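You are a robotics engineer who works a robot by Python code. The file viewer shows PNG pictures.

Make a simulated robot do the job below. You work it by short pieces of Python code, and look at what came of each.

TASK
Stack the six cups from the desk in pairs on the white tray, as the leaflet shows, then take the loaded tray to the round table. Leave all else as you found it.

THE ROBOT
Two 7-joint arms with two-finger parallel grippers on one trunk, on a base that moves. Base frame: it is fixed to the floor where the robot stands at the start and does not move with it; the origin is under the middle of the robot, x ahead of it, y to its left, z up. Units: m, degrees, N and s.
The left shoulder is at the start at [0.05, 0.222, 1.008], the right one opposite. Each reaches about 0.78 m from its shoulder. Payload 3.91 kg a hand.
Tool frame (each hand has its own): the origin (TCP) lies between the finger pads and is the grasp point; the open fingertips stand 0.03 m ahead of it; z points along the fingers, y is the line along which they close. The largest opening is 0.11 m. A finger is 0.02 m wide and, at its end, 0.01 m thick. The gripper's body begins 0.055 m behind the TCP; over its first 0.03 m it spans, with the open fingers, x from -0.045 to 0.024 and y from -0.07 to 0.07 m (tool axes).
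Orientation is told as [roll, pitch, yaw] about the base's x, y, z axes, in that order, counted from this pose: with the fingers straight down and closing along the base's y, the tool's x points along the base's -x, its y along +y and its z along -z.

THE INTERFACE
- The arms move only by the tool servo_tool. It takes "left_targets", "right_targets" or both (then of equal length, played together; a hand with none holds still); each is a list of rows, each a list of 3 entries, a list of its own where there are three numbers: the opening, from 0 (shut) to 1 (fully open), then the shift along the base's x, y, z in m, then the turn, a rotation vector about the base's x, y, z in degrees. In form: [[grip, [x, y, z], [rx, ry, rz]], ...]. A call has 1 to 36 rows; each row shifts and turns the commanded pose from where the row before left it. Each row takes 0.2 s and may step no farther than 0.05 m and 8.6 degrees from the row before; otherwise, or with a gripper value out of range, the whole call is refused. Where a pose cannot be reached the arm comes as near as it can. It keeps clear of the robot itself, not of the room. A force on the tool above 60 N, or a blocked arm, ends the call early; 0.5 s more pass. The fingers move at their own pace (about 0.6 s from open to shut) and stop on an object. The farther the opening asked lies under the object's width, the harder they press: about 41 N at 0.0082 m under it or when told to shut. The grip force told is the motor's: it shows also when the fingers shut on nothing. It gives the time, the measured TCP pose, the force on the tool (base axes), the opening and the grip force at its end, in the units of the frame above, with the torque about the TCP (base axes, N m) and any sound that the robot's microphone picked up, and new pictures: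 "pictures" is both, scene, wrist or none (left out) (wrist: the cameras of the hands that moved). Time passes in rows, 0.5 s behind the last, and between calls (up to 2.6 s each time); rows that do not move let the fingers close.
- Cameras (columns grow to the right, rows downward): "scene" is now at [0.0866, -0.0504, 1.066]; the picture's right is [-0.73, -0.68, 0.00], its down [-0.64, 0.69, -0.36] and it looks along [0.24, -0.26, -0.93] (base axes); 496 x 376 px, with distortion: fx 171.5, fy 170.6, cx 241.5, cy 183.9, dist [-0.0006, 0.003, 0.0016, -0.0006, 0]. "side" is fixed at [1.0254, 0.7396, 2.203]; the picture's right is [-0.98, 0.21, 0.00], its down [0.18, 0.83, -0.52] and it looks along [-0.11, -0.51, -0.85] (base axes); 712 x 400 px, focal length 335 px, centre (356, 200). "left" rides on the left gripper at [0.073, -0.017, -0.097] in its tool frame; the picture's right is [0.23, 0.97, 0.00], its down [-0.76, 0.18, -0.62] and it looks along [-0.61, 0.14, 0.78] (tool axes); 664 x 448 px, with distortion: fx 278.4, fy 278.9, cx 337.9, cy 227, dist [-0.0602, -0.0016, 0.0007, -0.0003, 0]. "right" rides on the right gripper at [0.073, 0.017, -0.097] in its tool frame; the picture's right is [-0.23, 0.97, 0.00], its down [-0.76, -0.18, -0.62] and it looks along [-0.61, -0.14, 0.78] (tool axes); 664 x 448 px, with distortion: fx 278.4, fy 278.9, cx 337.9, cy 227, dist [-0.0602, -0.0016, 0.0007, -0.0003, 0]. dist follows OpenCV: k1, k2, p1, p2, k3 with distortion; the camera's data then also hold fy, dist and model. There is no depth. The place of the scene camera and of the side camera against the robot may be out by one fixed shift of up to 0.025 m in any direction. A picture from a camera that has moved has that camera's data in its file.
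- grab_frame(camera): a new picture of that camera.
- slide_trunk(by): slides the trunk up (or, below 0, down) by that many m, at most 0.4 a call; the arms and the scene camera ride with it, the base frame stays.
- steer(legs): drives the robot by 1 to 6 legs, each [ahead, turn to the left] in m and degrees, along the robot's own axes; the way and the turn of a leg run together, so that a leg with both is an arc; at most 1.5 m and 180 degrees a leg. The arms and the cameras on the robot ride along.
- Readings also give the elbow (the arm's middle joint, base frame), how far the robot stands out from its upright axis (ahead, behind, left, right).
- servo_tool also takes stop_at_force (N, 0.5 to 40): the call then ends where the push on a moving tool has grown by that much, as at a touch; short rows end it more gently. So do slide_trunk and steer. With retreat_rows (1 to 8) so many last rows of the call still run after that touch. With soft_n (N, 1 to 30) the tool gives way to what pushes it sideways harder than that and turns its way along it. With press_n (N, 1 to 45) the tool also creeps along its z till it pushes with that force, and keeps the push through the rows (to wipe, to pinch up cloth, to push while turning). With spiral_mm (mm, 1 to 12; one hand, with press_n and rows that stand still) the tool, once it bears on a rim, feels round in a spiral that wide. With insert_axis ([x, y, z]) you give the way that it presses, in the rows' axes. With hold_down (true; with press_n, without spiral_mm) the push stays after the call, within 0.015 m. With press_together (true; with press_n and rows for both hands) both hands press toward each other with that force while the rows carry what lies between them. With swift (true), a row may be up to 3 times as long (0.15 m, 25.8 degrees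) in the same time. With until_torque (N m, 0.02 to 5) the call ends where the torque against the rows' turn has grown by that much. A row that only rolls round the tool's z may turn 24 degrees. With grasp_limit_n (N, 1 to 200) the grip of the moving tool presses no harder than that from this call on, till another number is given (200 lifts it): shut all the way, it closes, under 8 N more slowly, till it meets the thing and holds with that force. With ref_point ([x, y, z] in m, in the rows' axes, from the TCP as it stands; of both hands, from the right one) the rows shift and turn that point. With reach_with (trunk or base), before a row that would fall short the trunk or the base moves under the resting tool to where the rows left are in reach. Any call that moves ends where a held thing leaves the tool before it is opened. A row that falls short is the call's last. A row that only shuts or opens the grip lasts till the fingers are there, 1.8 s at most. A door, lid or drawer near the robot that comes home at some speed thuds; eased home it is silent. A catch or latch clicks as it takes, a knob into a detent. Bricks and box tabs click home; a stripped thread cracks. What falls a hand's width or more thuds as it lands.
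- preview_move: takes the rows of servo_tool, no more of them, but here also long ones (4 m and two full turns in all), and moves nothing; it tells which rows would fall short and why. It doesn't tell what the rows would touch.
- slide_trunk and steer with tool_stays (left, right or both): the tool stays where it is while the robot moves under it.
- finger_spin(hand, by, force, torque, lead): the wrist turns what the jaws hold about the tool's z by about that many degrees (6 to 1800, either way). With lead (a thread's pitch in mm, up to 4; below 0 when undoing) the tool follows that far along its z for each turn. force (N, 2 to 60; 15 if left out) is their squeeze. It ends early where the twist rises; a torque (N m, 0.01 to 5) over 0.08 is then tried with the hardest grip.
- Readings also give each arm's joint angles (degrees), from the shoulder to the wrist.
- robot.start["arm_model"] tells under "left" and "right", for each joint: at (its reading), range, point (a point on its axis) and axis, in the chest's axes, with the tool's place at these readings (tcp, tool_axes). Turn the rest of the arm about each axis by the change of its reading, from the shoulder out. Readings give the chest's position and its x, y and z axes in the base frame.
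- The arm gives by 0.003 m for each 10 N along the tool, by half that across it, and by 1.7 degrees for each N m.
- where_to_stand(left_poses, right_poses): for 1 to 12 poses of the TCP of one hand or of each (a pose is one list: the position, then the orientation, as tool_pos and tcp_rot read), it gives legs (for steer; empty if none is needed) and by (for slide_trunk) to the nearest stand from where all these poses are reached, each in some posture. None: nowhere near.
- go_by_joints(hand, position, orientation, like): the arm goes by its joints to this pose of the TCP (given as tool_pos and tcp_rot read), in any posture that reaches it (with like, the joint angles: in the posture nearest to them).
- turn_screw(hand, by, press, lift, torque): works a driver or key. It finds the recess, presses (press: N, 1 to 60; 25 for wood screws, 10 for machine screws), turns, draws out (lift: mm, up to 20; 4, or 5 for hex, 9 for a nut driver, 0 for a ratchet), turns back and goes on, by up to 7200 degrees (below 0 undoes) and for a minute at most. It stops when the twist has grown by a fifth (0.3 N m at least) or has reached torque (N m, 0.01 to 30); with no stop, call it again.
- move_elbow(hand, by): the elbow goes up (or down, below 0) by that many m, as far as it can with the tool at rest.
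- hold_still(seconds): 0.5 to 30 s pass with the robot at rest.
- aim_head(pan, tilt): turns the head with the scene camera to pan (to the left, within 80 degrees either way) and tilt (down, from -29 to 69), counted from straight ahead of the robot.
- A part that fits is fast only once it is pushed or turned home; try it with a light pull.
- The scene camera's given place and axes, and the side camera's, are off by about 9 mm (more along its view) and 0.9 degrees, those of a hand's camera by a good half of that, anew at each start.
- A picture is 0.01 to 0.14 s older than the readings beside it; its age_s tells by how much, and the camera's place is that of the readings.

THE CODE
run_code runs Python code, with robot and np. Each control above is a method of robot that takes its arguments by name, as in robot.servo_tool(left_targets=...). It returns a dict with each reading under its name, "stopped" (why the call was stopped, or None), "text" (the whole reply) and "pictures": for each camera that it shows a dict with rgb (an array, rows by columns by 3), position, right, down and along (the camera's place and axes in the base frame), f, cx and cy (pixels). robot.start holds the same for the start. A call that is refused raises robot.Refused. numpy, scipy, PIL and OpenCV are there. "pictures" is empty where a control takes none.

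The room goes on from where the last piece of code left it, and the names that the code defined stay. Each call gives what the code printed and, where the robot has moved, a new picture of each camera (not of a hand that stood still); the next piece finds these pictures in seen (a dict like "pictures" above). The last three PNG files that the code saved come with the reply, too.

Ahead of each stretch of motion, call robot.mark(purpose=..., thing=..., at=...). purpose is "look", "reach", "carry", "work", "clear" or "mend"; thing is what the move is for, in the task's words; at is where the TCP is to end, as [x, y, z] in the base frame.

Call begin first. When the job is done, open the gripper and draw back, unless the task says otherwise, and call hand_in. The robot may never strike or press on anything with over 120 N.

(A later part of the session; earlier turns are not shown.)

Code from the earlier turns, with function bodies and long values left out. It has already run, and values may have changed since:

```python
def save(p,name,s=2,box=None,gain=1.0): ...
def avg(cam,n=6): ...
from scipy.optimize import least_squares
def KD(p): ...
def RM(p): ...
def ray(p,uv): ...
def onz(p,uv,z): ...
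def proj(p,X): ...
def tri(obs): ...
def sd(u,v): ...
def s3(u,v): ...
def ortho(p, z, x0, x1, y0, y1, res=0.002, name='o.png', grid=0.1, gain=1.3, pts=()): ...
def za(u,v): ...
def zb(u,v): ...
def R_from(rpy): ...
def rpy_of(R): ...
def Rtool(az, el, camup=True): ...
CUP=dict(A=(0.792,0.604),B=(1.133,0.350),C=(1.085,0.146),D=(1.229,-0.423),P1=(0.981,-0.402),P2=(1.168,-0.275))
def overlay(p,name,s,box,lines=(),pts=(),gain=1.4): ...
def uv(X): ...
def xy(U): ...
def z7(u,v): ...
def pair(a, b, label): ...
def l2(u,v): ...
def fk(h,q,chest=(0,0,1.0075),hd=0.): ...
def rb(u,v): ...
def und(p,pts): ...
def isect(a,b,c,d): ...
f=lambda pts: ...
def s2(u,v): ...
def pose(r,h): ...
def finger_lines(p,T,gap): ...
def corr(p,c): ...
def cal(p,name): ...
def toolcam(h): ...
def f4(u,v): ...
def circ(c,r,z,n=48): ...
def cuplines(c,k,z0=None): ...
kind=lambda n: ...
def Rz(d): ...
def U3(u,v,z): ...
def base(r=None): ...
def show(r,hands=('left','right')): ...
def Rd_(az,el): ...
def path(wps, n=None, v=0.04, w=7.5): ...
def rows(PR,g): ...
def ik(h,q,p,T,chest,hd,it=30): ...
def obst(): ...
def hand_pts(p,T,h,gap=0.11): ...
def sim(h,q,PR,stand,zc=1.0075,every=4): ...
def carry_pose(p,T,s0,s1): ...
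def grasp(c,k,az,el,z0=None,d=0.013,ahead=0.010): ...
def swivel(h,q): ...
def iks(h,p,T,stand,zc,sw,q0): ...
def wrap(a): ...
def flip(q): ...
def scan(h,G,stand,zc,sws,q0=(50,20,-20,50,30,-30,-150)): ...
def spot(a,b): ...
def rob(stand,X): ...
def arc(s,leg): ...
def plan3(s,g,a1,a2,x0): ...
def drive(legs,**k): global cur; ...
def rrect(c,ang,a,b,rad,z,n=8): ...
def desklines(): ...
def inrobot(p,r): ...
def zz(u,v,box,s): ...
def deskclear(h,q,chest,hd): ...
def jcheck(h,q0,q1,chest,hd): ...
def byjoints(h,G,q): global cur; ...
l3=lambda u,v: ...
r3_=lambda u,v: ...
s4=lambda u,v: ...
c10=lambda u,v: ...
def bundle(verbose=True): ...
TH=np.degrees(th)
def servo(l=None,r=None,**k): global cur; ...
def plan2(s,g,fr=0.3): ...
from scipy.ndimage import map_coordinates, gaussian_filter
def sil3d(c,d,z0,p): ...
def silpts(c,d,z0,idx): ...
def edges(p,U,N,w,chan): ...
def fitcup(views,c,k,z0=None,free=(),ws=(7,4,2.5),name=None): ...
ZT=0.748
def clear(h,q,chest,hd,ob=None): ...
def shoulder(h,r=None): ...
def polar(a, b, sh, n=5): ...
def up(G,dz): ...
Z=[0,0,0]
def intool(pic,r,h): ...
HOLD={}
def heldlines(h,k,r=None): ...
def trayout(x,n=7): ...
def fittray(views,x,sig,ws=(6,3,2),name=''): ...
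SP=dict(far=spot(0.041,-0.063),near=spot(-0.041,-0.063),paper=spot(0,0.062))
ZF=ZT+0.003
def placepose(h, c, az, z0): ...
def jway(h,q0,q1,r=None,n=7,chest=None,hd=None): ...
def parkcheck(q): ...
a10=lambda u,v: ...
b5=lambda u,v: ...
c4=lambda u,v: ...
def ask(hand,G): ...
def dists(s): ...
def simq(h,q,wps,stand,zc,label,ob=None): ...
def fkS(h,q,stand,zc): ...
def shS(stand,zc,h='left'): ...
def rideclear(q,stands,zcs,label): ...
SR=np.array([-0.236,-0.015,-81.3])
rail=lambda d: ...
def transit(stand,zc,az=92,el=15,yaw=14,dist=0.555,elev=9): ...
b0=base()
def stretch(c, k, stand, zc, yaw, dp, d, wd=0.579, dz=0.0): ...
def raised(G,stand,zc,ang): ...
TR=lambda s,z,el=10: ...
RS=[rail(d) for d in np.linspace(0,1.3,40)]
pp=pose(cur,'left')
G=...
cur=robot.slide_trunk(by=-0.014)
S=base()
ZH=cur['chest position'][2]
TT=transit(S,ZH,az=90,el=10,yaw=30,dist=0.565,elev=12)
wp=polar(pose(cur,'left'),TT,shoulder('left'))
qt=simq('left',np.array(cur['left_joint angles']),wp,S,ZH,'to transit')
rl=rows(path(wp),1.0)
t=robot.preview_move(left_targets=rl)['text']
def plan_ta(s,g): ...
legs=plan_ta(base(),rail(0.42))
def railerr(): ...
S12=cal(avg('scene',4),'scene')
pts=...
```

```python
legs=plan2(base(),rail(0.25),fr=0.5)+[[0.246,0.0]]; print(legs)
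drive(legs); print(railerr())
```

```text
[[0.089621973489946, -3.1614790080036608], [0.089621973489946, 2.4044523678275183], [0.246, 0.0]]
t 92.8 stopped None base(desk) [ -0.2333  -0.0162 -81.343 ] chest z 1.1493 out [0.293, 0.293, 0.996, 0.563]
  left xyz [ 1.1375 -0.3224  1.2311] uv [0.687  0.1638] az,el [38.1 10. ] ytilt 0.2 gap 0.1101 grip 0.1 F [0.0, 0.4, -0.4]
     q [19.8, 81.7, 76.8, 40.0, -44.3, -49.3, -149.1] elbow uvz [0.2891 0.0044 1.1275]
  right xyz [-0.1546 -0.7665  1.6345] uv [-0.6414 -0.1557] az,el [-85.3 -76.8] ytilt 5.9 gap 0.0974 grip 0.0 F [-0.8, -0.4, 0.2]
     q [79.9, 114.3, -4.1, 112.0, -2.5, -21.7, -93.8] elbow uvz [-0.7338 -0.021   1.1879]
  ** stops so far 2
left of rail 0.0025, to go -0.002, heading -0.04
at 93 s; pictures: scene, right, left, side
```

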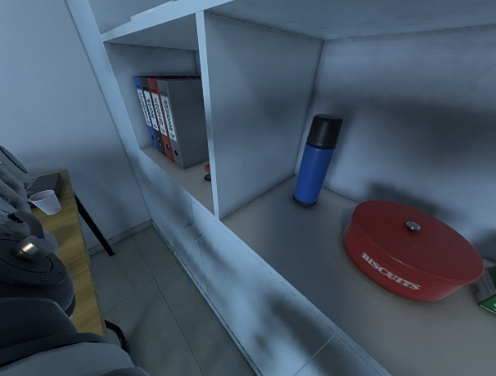

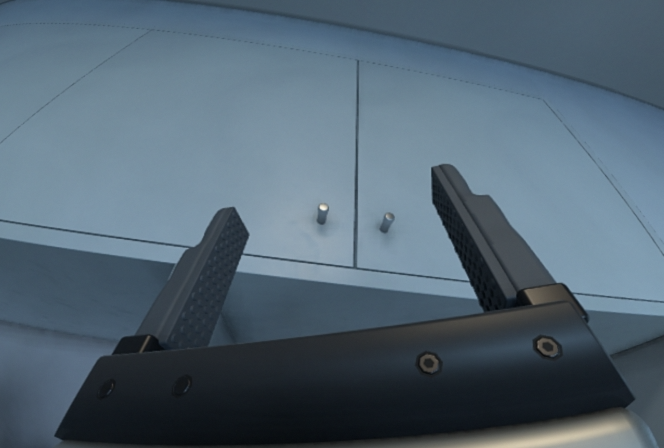

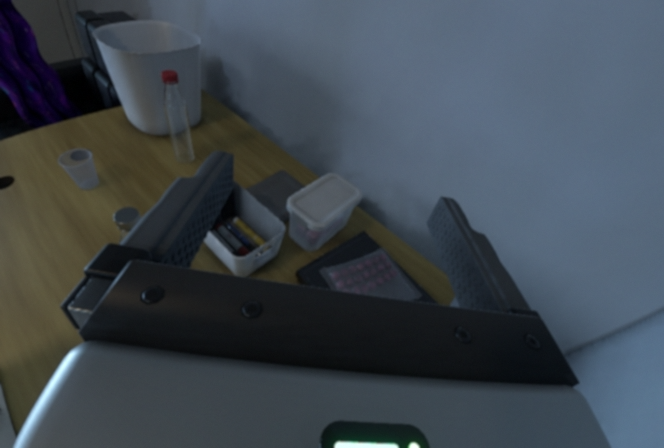

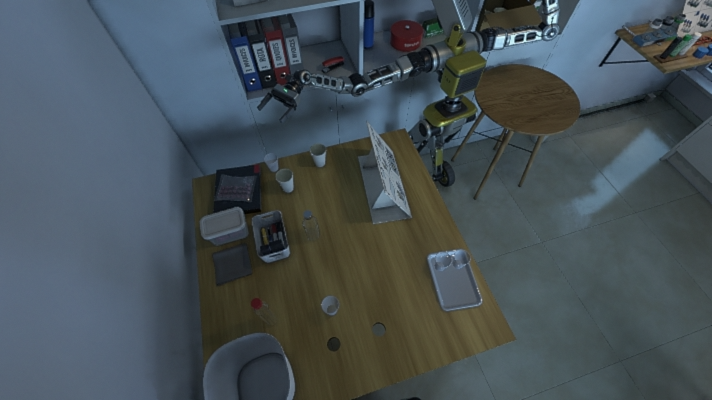

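```python
S=base(); ZH=cur['chest position'][2]
G=grasp(CUP['P1'],'pa',42,12,d=0.03); Hv=(G[0]-0.035*G[1][:,2]+[0,0,0.07],G[1])
wp=[pose(cur,'left'),Hv]
q1_=simq('left',np.array(cur['left_joint angles']),wp,S,ZH,'hover'); simq('left',q1_,[Hv,G],S,ZH,'grasp')
rl=rows(path(wp,v=0.036),1.0); t=robot.preview_move(left_targets=rl)['text']; print(t)
robot.mark(purpose="reach",thing="first paper cup",at=G[0].round(3).tolist())
if t.startswith('every'):
    servo(rl); print(swivel('left',cur['left_joint angles']),clear('left',cur['left_joint angles'],cur['chest position'],cur['robot x, y, heading'][2]))
    L13=cal(avg('left',4),'left')
    x1=fitcup([L13],CUP['P1'],'pa',name='P1',ws=(10,5,2.5)); x2=fitcup([L13],CUP['P2'],'pa',name='P2'); x3=fitcup([L13],CUP['D'],'pl',name='D')
    overlay(L13,'a.png',2.5,(100,0,664,400),cuplines(x1[:2],'pa')+cuplines(x2[:2],'pa')+cuplines(x3[:2],'pl'))
```

```text
hover            12 [  17.   13.   87.   95.  -65.  -42. -135.] sw -19 err 0.000 lim 15 step 10 {'leaflet': 0.107, 'bottle': 0.33, 'cups': 0.73, 'cab': 0.154, 'desk': 0.109}
grasp            5 [  13.   17.   91.   76.  -77.  -35. -113.] sw -16 err 0.000 lim 36 step 7 {'leaflet': 0.133, 'bottle': 0.348, 'cups': 0.717, 'cab': 0.154, 'desk': 0.049}
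every row is in reach
t 95.8 stopped None base(desk) [ -0.2331  -0.0167 -81.343 ] chest z 1.1496 out [0.293, 0.293, 0.805, 0.563]
  left xyz [ 0.9658 -0.4327  0.9074] uv [0.5056 0.0703] az,el [42.  11.7] ytilt 0.0 gap 0.1101 grip 0.2 F [-0.1, -0.1, -0.9]
     q [16.0, 12.9, 86.1, 94.8, -65.1, -43.7, -132.7] elbow uvz [ 0.0876 -0.095   0.8733]
  ** left joints allow a turn about the tool's z of [100.0, -360.0]
  ** stops so far 2
-17.235192042562108 {'leaflet': np.float64(0.1336949636023295), 'bottle': np.float64(0.37950220367602), 'cups': np.float64(0.7297444617502745), 'cab': np.float64(0.16332939510820946), 'desk': np.float64(0.10309642939681618)}
fit P1 xy [ 0.9895 -0.394 ] uv [0.533  0.1066] r,rb,h,z0 [0.0425 0.028  0.111  0.748 ] med px 0.20 n 55
fit P2 xy [ 1.1759 -0.2637] uv [0.7308 0.2186] r,rb,h,z0 [0.0425 0.028  0.111  0.748 ] med px 0.23 n 66
fit D xy [ 1.2376 -0.4089] uv [0.7785 0.0682] r,rb,h,z0 [0.0357 0.0222 0.083  0.748 ] med px 0.06 n 55
at 96 s; pictures: scene, left, side, a.png
```

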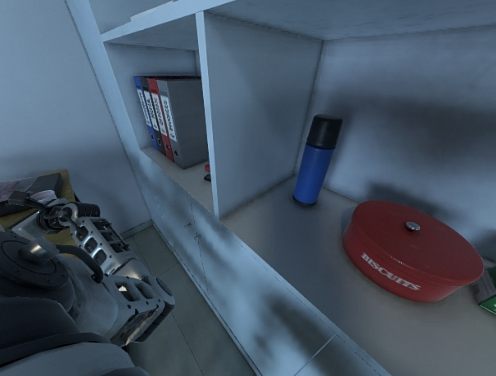

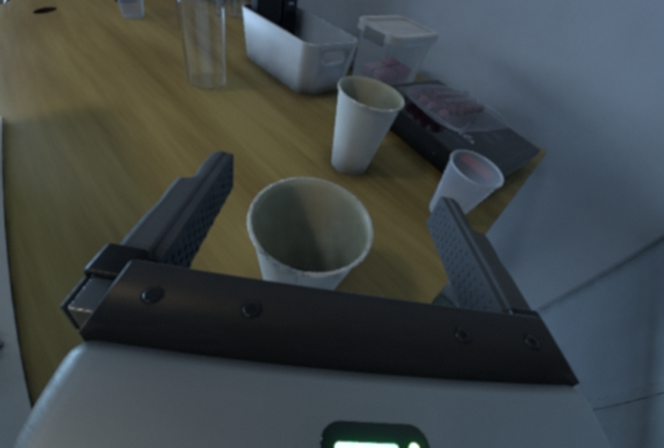

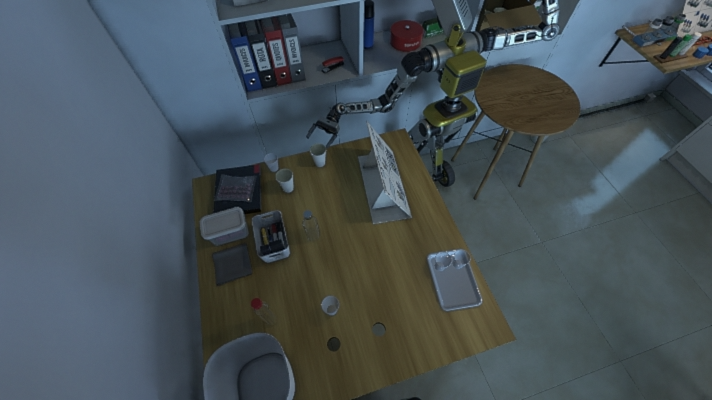

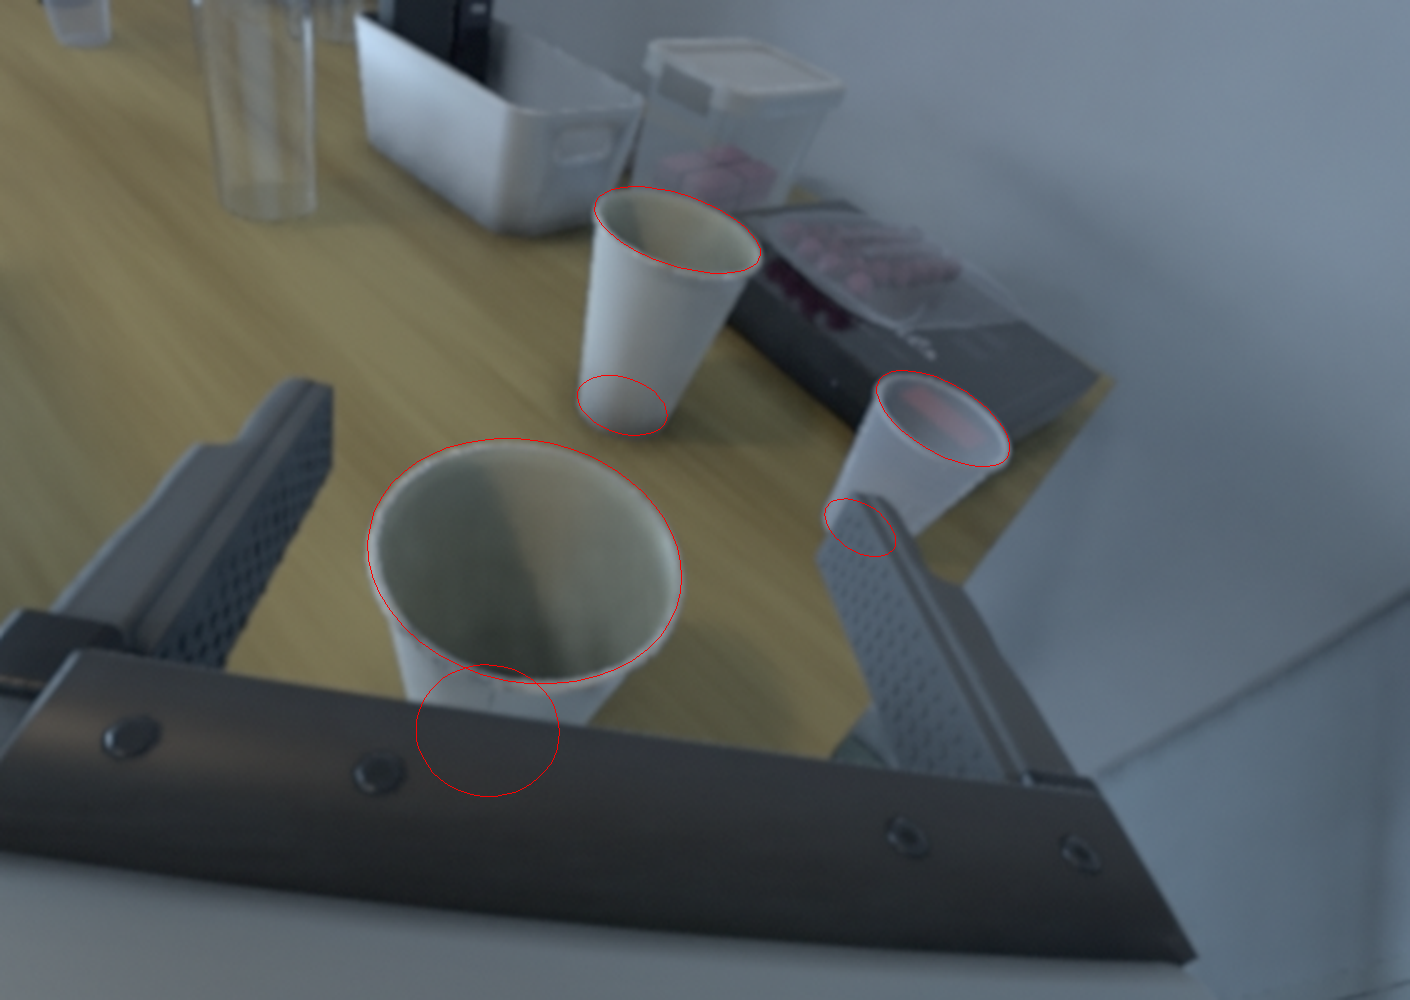

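```python
c=x1[:2]; G=grasp(c,'pa',42,12,d=0.03)
a=pose(cur,'left'); m=(G[0]-0.012*G[1][:,2]+[0,0,0.035],G[1])
rl=rows(path([a,m,G],n=6),1.0)+[[1.0,Z,Z],[0,Z,Z]]
servo(rl,grasp_limit_n=5); print(G[0])
L14=cal(avg('left',3),'left'); x=fitcup([L14],c,'pa',name='P1 held')
p,T=pose(cur,'left'); HOLD['left']=(T.T@(np.r_[x[:2],ZT]-p),T.T@[0,0,1.]); print(HOLD['left'])
overlay(L14,'a.png',2.5,(100,0,664,400),heldlines('left','pa'))
```

```text
t 99.9 stopped None base(desk) [ -0.2332  -0.0167 -81.343 ] chest z 1.1493 out [0.293, 0.293, 0.821, 0.563]
  left xyz [ 0.9842 -0.4011  0.8309] uv [0.527 0.1  ] az,el [42.1 12.1] ytilt 0.1 gap 0.0746 grip 2.9 F [-0.7, -0.3, 0.7]
     q [11.1, 16.2, 90.1, 77.4, -74.8, -36.0, -113.8] elbow uvz [ 0.1028 -0.0696  0.8772]
  ** left_mean force [0.03, -0.07, 0.06]
  ** right_mean force [-0.13, 0.12, -0.11]
  ** left joints allow a turn about the tool's z of [130.0, -290.0]
  ** stops so far 2
[ 0.9829 -0.4012  0.8311]
fit P1 held xy [ 0.9924 -0.3925] uv [0.5359 0.1078] r,rb,h,z0 [0.0425 0.028  0.111  0.748 ] med px 0.23 n 49
(array([-0.0786,  0.0001,  0.029 ]), array([ 0.9778,  0.0011, -0.2096]))
at 100 s; pictures: scene, left, side, a.png
```

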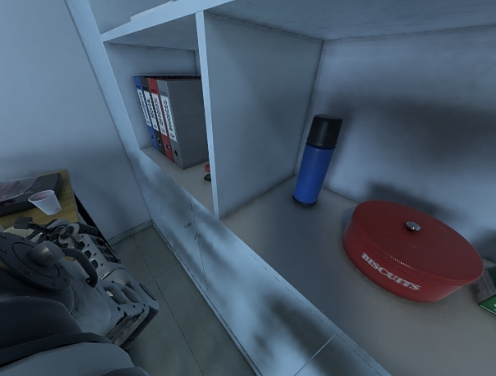

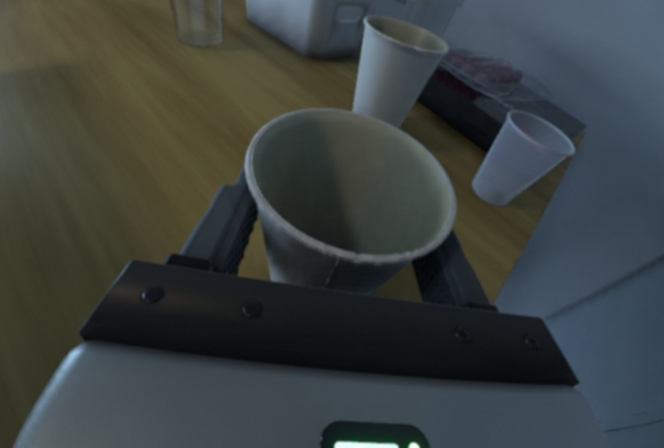

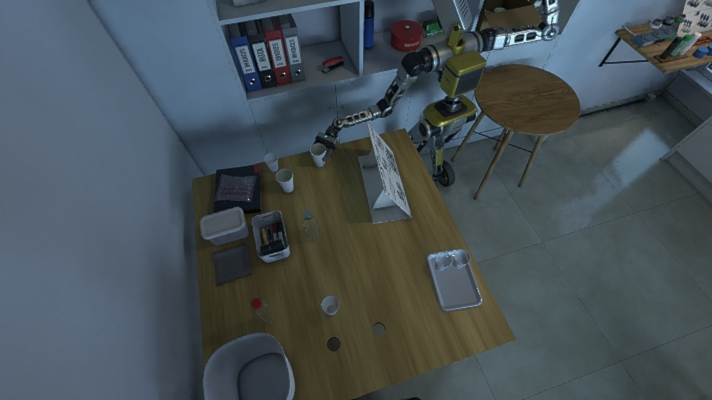

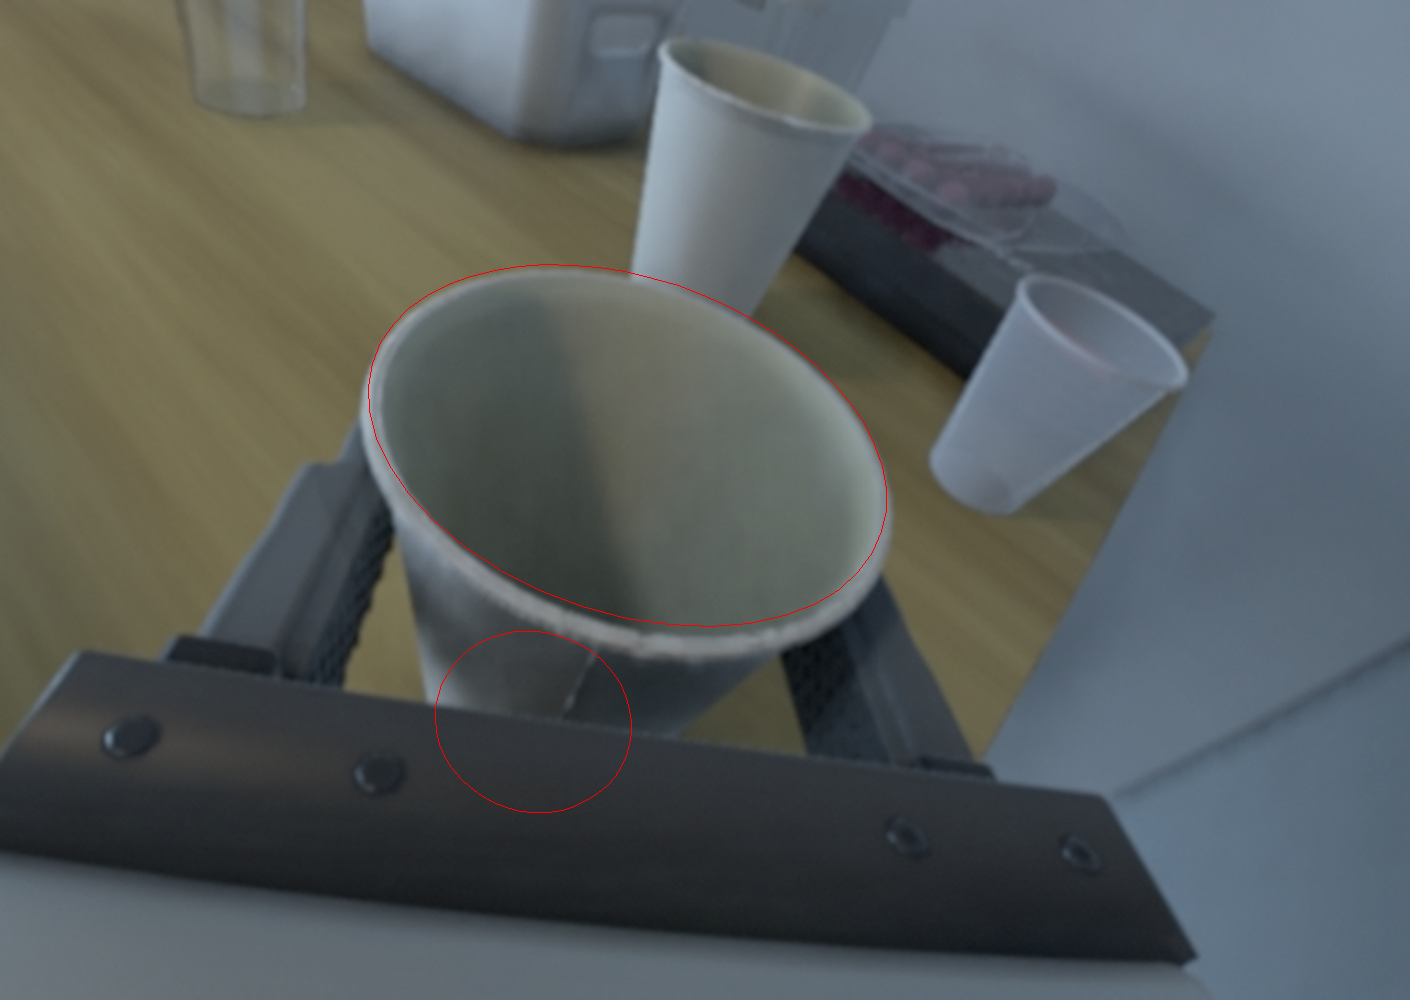

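```python
def ring(c,t,r,n=72):
    a=np.array([t[0],t[1],1.]); a/=np.linalg.norm(a); e1=np.cross([0,1,0],a); e1/=np.linalg.norm(e1); e2=np.cross(a,e1); ph=np.linspace(0,2*np.pi,n,endpoint=False)[:,None]
    return c+r*(np.cos(ph)*e1+np.sin(ph)*e2)
def fitrim(views,c,r,t=(0,0),sz=0.02,st=0.2,sr=1e-5,ws=(10,5,3),sm=1.5,name=''):
    x=np.r_[c,t,r]; x0=x.copy(); sig=np.array([.03,.03,sz,st,st,sr])
    for w in ws:
        obs=[]
        for p in views:
            U=proj(p,ring(x[:3],x[3:5],x[5])); T=np.roll(U,-1,0)-np.roll(U,1,0); N=np.c_[T[:,1],-T[:,0]]; N/=np.linalg.norm(N,axis=1)[:,None]
            img=p['rgb'].astype(float)[...,1:].mean(2); img=gaussian_filter(img,sm)-gaussian_filter(img,sm*2.2); tt=np.arange(-w,w+.01,0.25); E=[]
            for u,n in zip(U,N):
                q=u+np.outer(tt,n)
                if q.min()<1 or q[:,0].max()>img.shape[1]-2 or q[:,1].max()>img.shape[0]-2: E.append((0,-9)); continue
                g=map_coordinates(img,[q[:,1],q[:,0]],order=1); k=np.argmax(g); E.append((tt[k],g[k] if 0<k<len(tt)-1 else -9))
            E=np.array(E); ok=E[:,1]>0.7; obs.append((p,np.where(ok)[0],(U+N*E[:,:1])[ok],N[ok]))
        f=lambda y:np.concatenate([np.sum((proj(p,ring(y[:3],y[3:5],y[5]))[i]-U)*N,1) for p,i,U,N in obs]+[(y-x0)/sig])
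        s=least_squares(f,x,loss='cauchy',f_scale=0.7,x_scale=np.array([.001,.001,.001,.02,.02,.001])); x=s.x
    print('rim',name,'c',x[:3],'uv',uv(x[:2]),'tilt deg',np.degrees(x[3:5]).round(1),'r %.4f'%x[5],'med %.2f'%np.median(np.abs(s.fun)),[len(o[1]) for o in obs]); return x
y0=fitrim([L13],np.r_[x1[:2],ZT+0.11],0.041,st=1e-4,sz=1e-5,sr=0.003,name='P1 before')
y1=fitrim([L14],np.r_[x1[:2],ZT+0.11],y0[5],sm=2,name='P1 held')
y2=fitrim([L13,L14],np.r_[x2[:2],ZT+0.11],0.041,st=1e-4,sr=0.003,sm=1,ws=(5,3,2),name='P2')
y3=fitrim([L13,L14],np.r_[x3[:2],ZT+0.082],0.0345,st=1e-4,sr=0.003,sm=1,ws=(5,3,2),name='D')
fitcup([L13,L14],x2[:2],'pa',free=('r','rb','h'),name='P2'); fitcup([L13,L14],x3[:2],'pl',free=('z0',),name='D')
cl=lambda y:[np.vstack([ring(y[:3],y[3:5],y[5])]*2)[:73]]
overlay(L14,'a.png',2.5,(100,0,664,400),cl(y1)+cl(y2)+cl(y3))
```

```text
rim P1 before c [ 0.9885 -0.3948  0.858 ] uv [0.5318 0.1059] tilt deg [ 0. -0.] r 0.0412 med 0.26 [71]
rim P1 held c [ 0.9897 -0.3953  0.859 ] uv [0.533  0.1053] tilt deg [ 0.5 -1.1] r 0.0412 med 0.25 [69]
rim P2 c [ 1.1651 -0.2716  0.8619] uv [0.7193 0.2117] tilt deg [ 0. -0.] r 0.0396 med 0.26 [71, 72]
rim D c [ 1.2284 -0.4106  0.8332] uv [0.7692 0.0674] tilt deg [-0.  0.] r 0.0332 med 0.21 [68, 65]
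fit P2 xy [ 1.1702 -0.2683] uv [0.7247 0.2146] r,rb,h,z0 [0.0419 0.0249 0.1144 0.748 ] med px 0.29 n 94
fit D xy [ 1.2306 -0.4104] uv [0.7714 0.0673] r,rb,h,z0 [0.0357 0.0222 0.083  0.7513] med px 0.24 n 119
at 100 s; pictures: a.png
```

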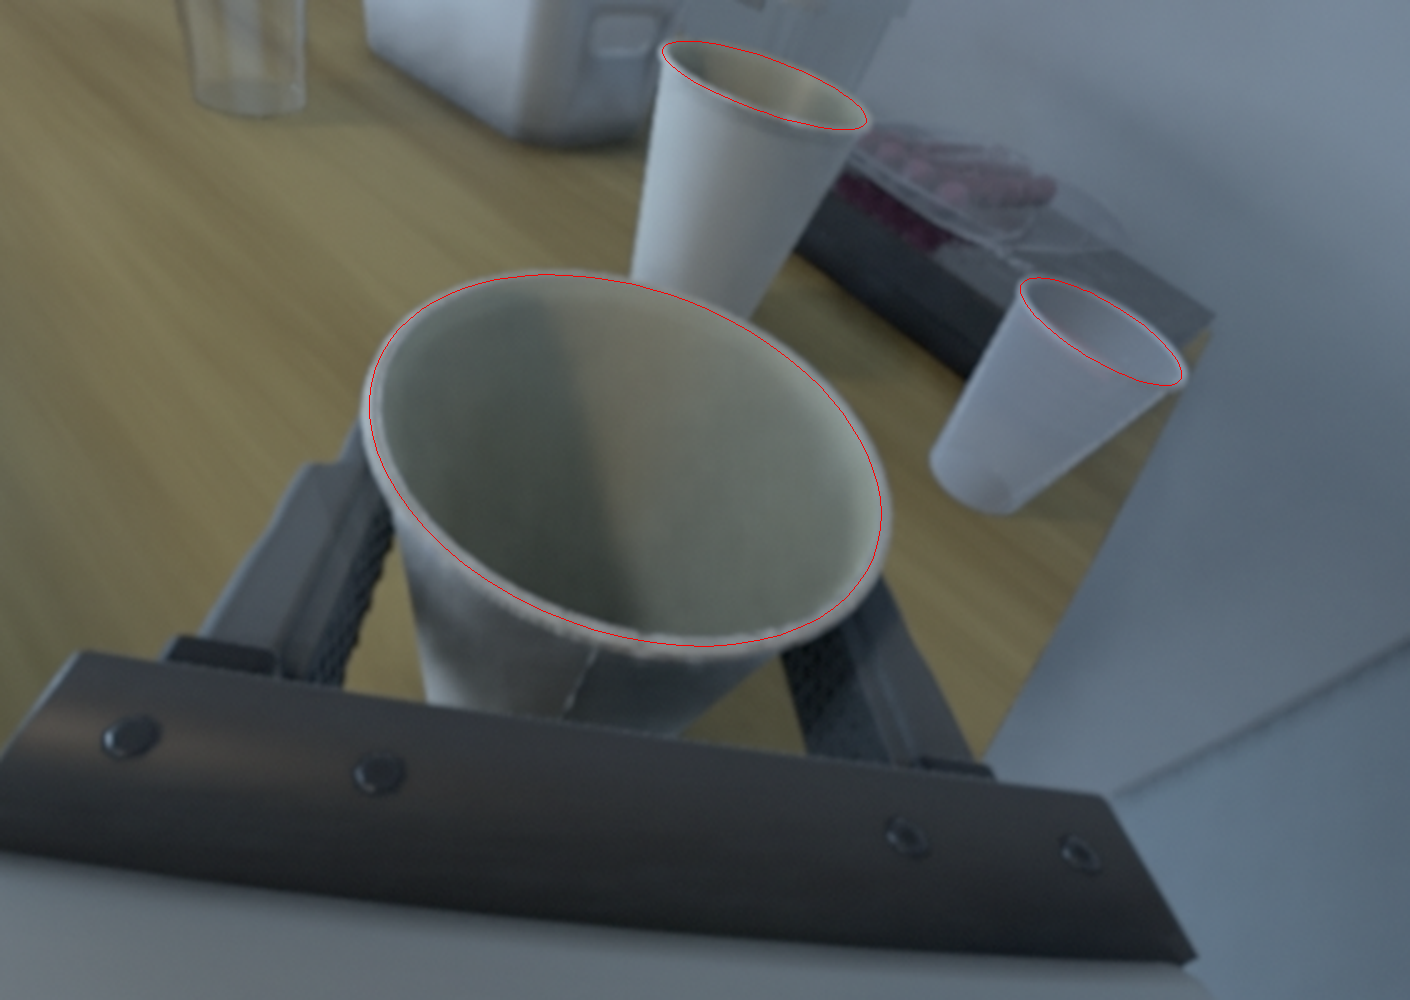

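```python
HOLD['left']=(T.T@(np.r_[y1[:2],ZT]-p),T.T@[0,0,1.])
CUP['P2']=np.array([1.172,-0.267]); CUP['D']=np.array([1.232,-0.4105])
S=base(); a=pose(cur,'left'); TT=transit(S,ZH,az=90,el=12,yaw=30,dist=0.565,elev=12)
wp=[a,up(a,0.07),TT]; qt=simq('left',np.array(cur['left_joint angles']),wp,S,ZH,'lift'); rideclear(qt,RS,[ZH]*40,'rail')
rl=rows(path(wp),0.); t=robot.preview_move(left_targets=rl)['text']; print(t)
PP=placepose('left',SP['paper'],-22,ZF)
robot.mark(purpose="carry",thing="first paper cup to the white tray",at=PP[0].round(3).tolist())
if t.startswith('every'):
    servo(rl); print(railerr())
    mn=min(clear('left',cur['left_joint angles'],np.r_[xy(s[:2]),ZH],s[2]+TH)['leaflet'] for s in RS); print(mn)
    if mn>0.03 and cur['left_finger_gap']>0.07: drive([[-1.30,0.0]]); print(railerr())
```

```text
lift             13 [  19.   82.   78.   40.  -43.  -51. -150.] sw -7 err 0.000 lim 11 step 13 {'leaflet': 0.106, 'bottle': 0.339, 'cups': 0.709, 'cab': 0.177, 'desk': 0.048}
rail             {'leaflet': 0.049, 'bottle': 0.243, 'cups': 0.226, 'cab': 0.234, 'desk': 0.326}
every row is in reach
t 102.9 stopped None base(desk) [ -0.2332  -0.0167 -81.343 ] chest z 1.1491 out [0.293, 0.293, 0.982, 0.563]
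  left xyz [ 1.1343 -0.322   1.2289] uv [0.6839 0.1645] az,el [38.6 12.3] ytilt 0.1 gap 0.064 grip 4.8 F [-0.5, -0.6, -0.3]
     q [14.6, 82.6, 79.4, 39.8, -41.4, -52.6, -149.1] elbow uvz [0.2891 0.0067 1.1316]
  ** left joints allow a turn about the tool's z of [20.0, -320.0]
  ** stops so far 2
left of rail 0.0025, to go -0.002, heading -0.04
0.04993051769081724
at 103 s; pictures: scene, left, side
```

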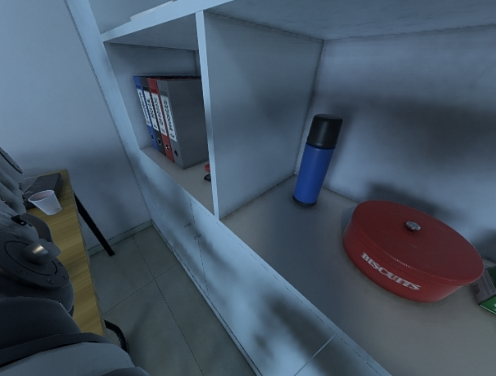

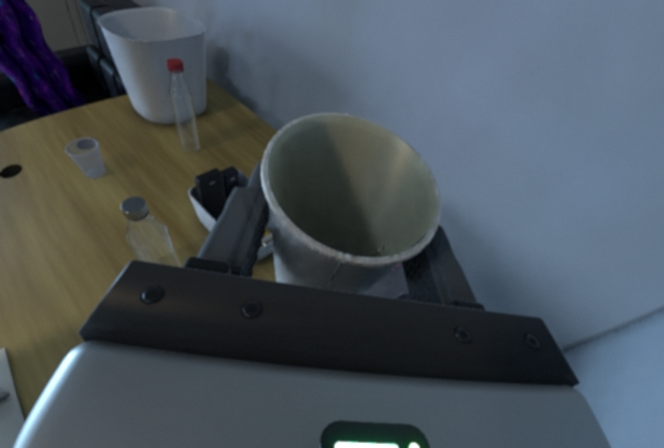

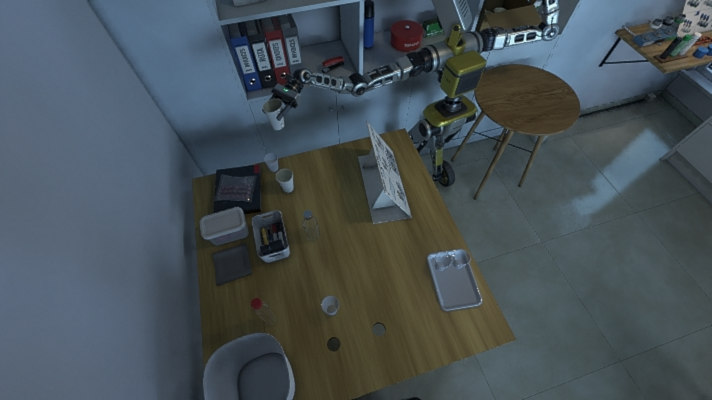

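```python
L15=cal(avg('left',3),'left')
overlay(L15,'a.png',5,(200,80,500,320),heldlines('left','pa'))
overlay(L14,'b.png',5,(200,80,500,320),[])
```

```text
at 103 s; pictures: a.png, b.png
```

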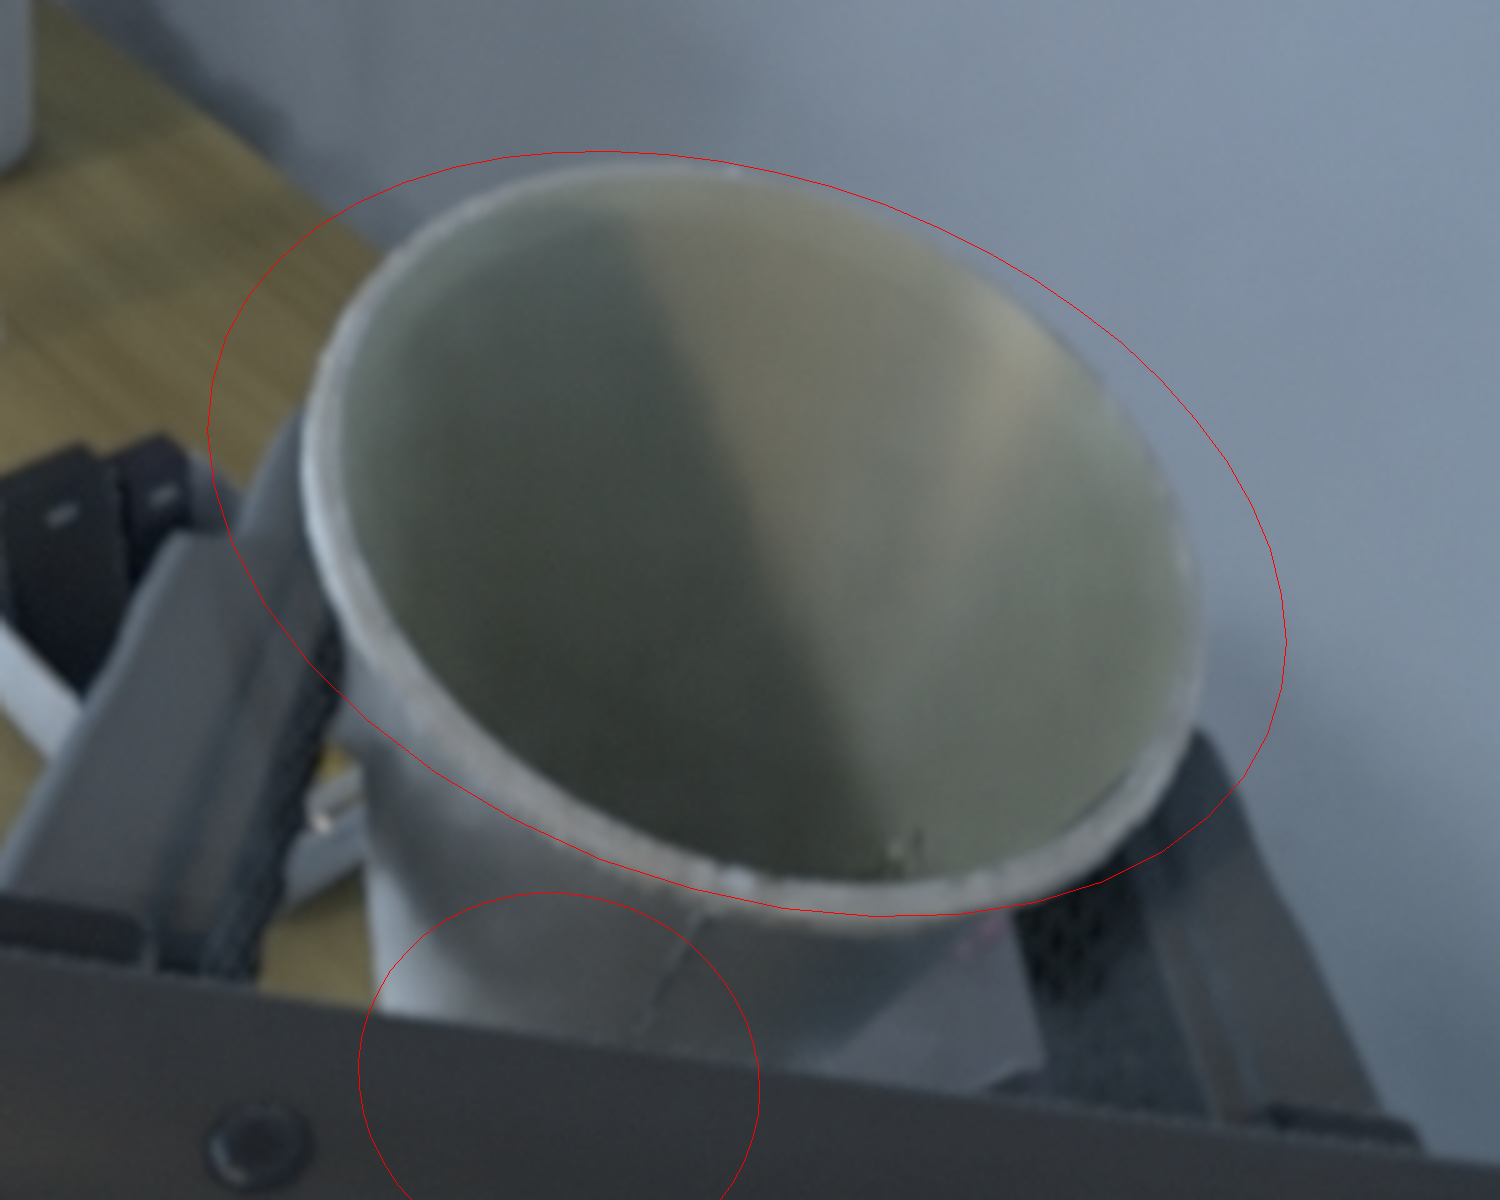

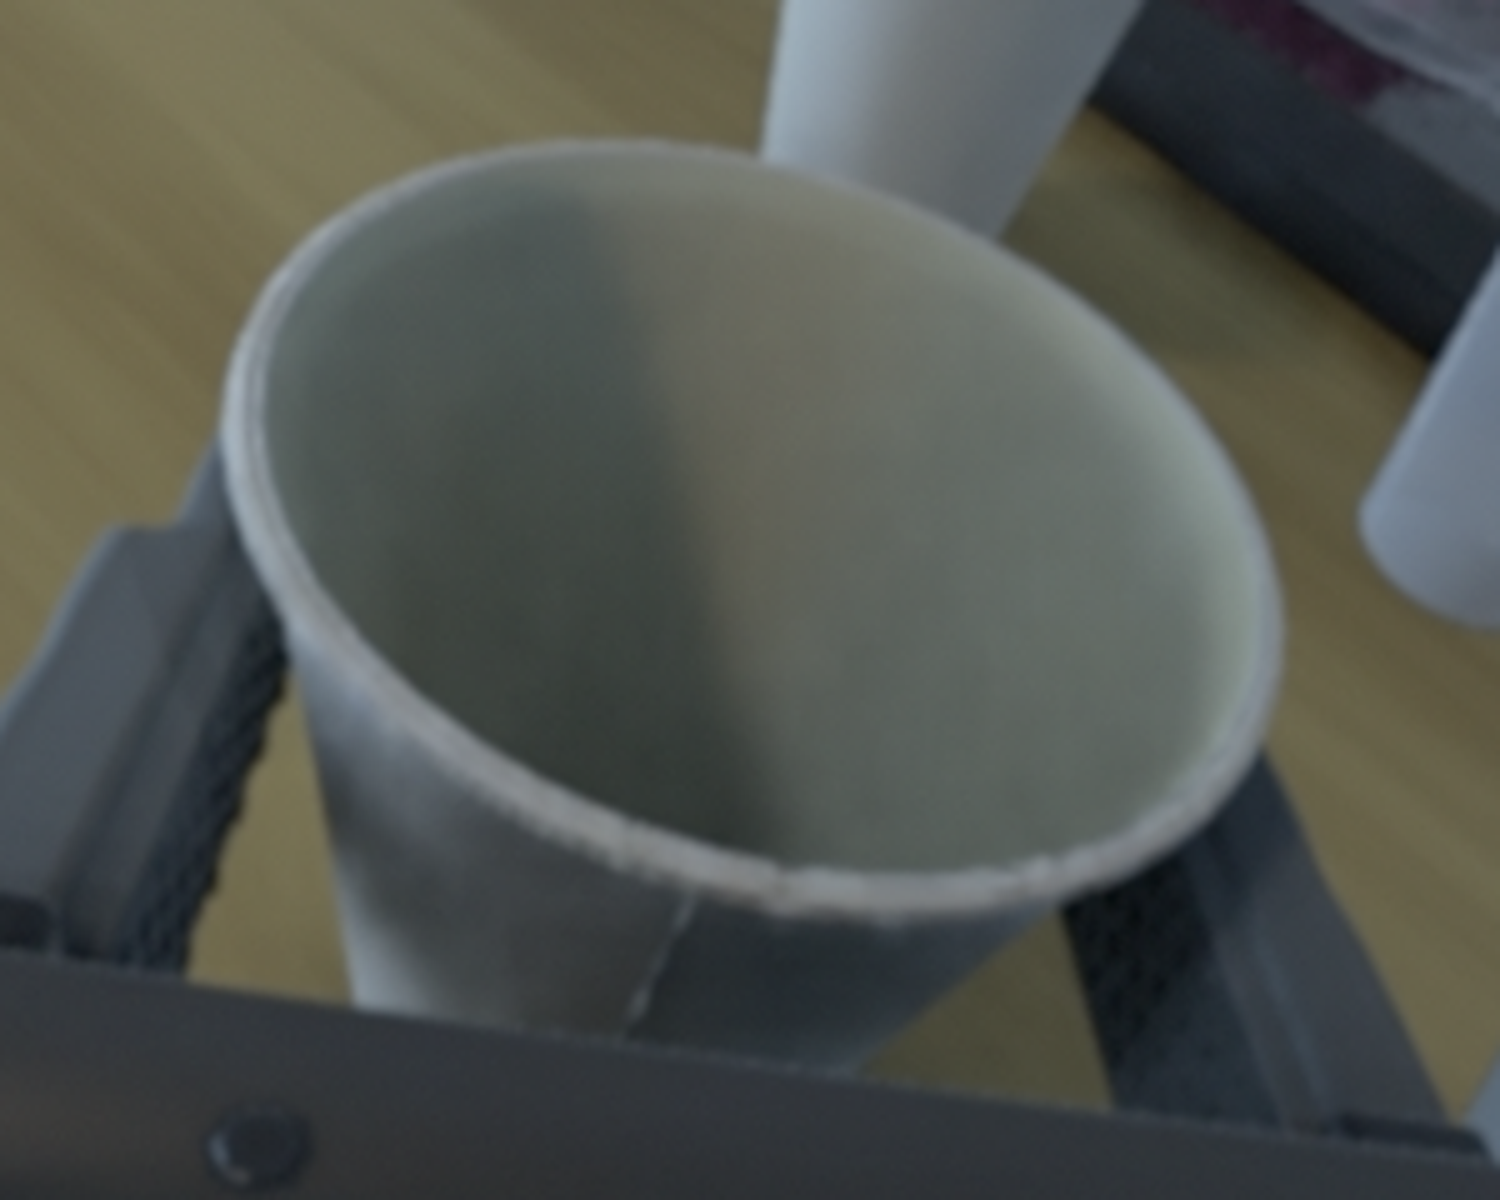

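```python
robot.mark(purpose="mend",thing="first paper cup (ease the grip)",at=cur['left_tool_pos'])
servo([[0,Z,Z]]*3,grasp_limit_n=2)
L15=cal(avg('left',3),'left'); overlay(L15,'a.png',4,(200,80,500,320),heldlines('left','pa'))
```

```text
t 103.6 stopped None base(desk) [ -0.2332  -0.0167 -81.343 ] chest z 1.1491 out [0.293, 0.293, 0.982, 0.563]
  left xyz [ 1.134  -0.3215  1.2276] uv [0.6836 0.165 ] az,el [38.7 12.2] ytilt 0.1 gap 0.064 grip 4.2 F [0.0, -0.3, 0.0]
     q [14.7, 82.5, 79.4, 40.0, -41.4, -52.5, -149.1] elbow uvz [0.2885 0.0076 1.1289]
  ** left_mean force [0.04, -0.15, 0.33]
  ** right_mean force [-0.02, -0.08, 0.17]
  ** left joints allow a turn about the tool's z of [20.0, -320.0]
  ** stops so far 2
at 104 s; pictures: scene, side, a.png
```

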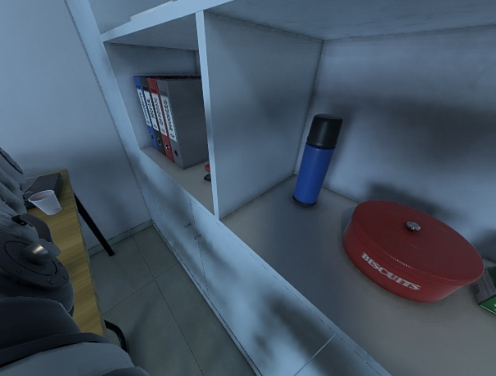

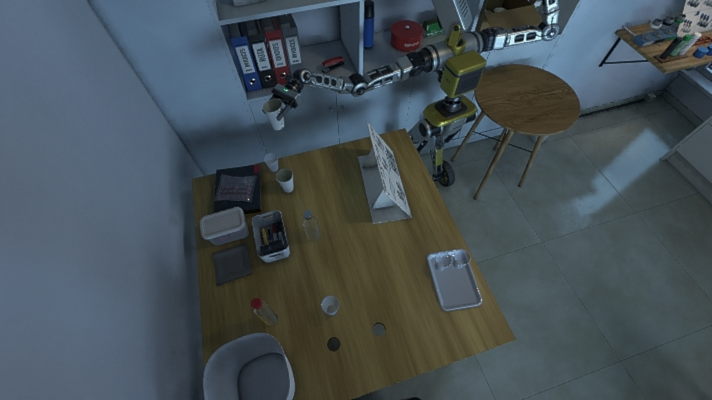

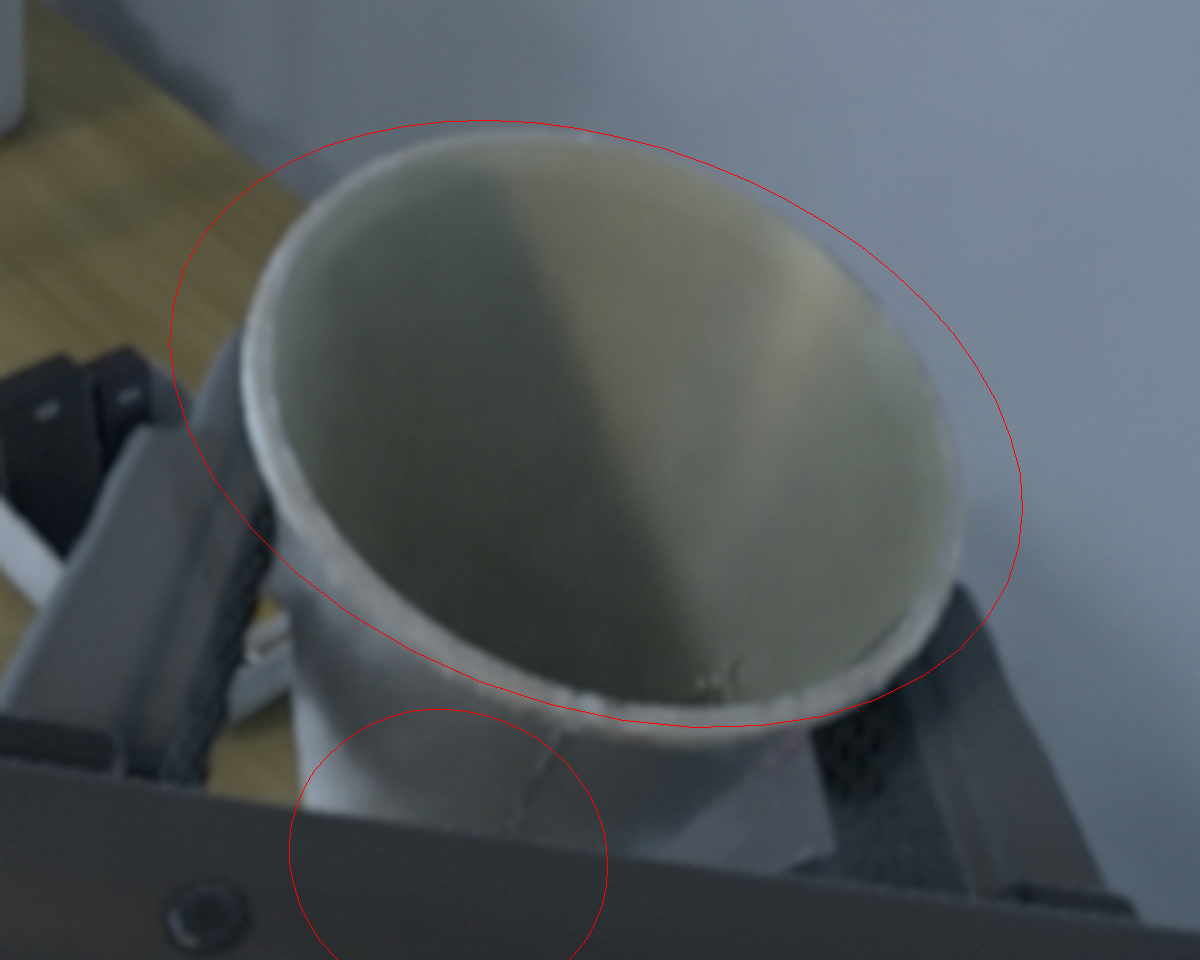

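```python
servo([[0.0695/0.11,Z,Z]]*2)
L15=cal(avg('left',3),'left'); overlay(L15,'a.png',4,(200,80,500,320),heldlines('left','pa'))
```

```text
t 104.7 stopped None base(desk) [ -0.2332  -0.0167 -81.343 ] chest z 1.1491 out [0.293, 0.293, 0.983, 0.563]
  left xyz [ 1.134  -0.3215  1.2274] uv [0.6836 0.165 ] az,el [38.6 12.2] ytilt 0.1 gap 0.0681 grip 0.0 F [0.0, 0.3, -0.5]
     q [14.7, 82.4, 79.4, 40.0, -41.4, -52.5, -149.1] elbow uvz [0.2885 0.0076 1.1289]
  ** left_mean force [0.1, 0.15, -0.07]
  ** right_mean force [0.12, -0.24, 0.05]
  ** left joints allow a turn about the tool's z of [20.0, -320.0]
  ** heard thud, thud
  ** stops so far 2
at 105 s; pictures: scene, left, side, a.png
```

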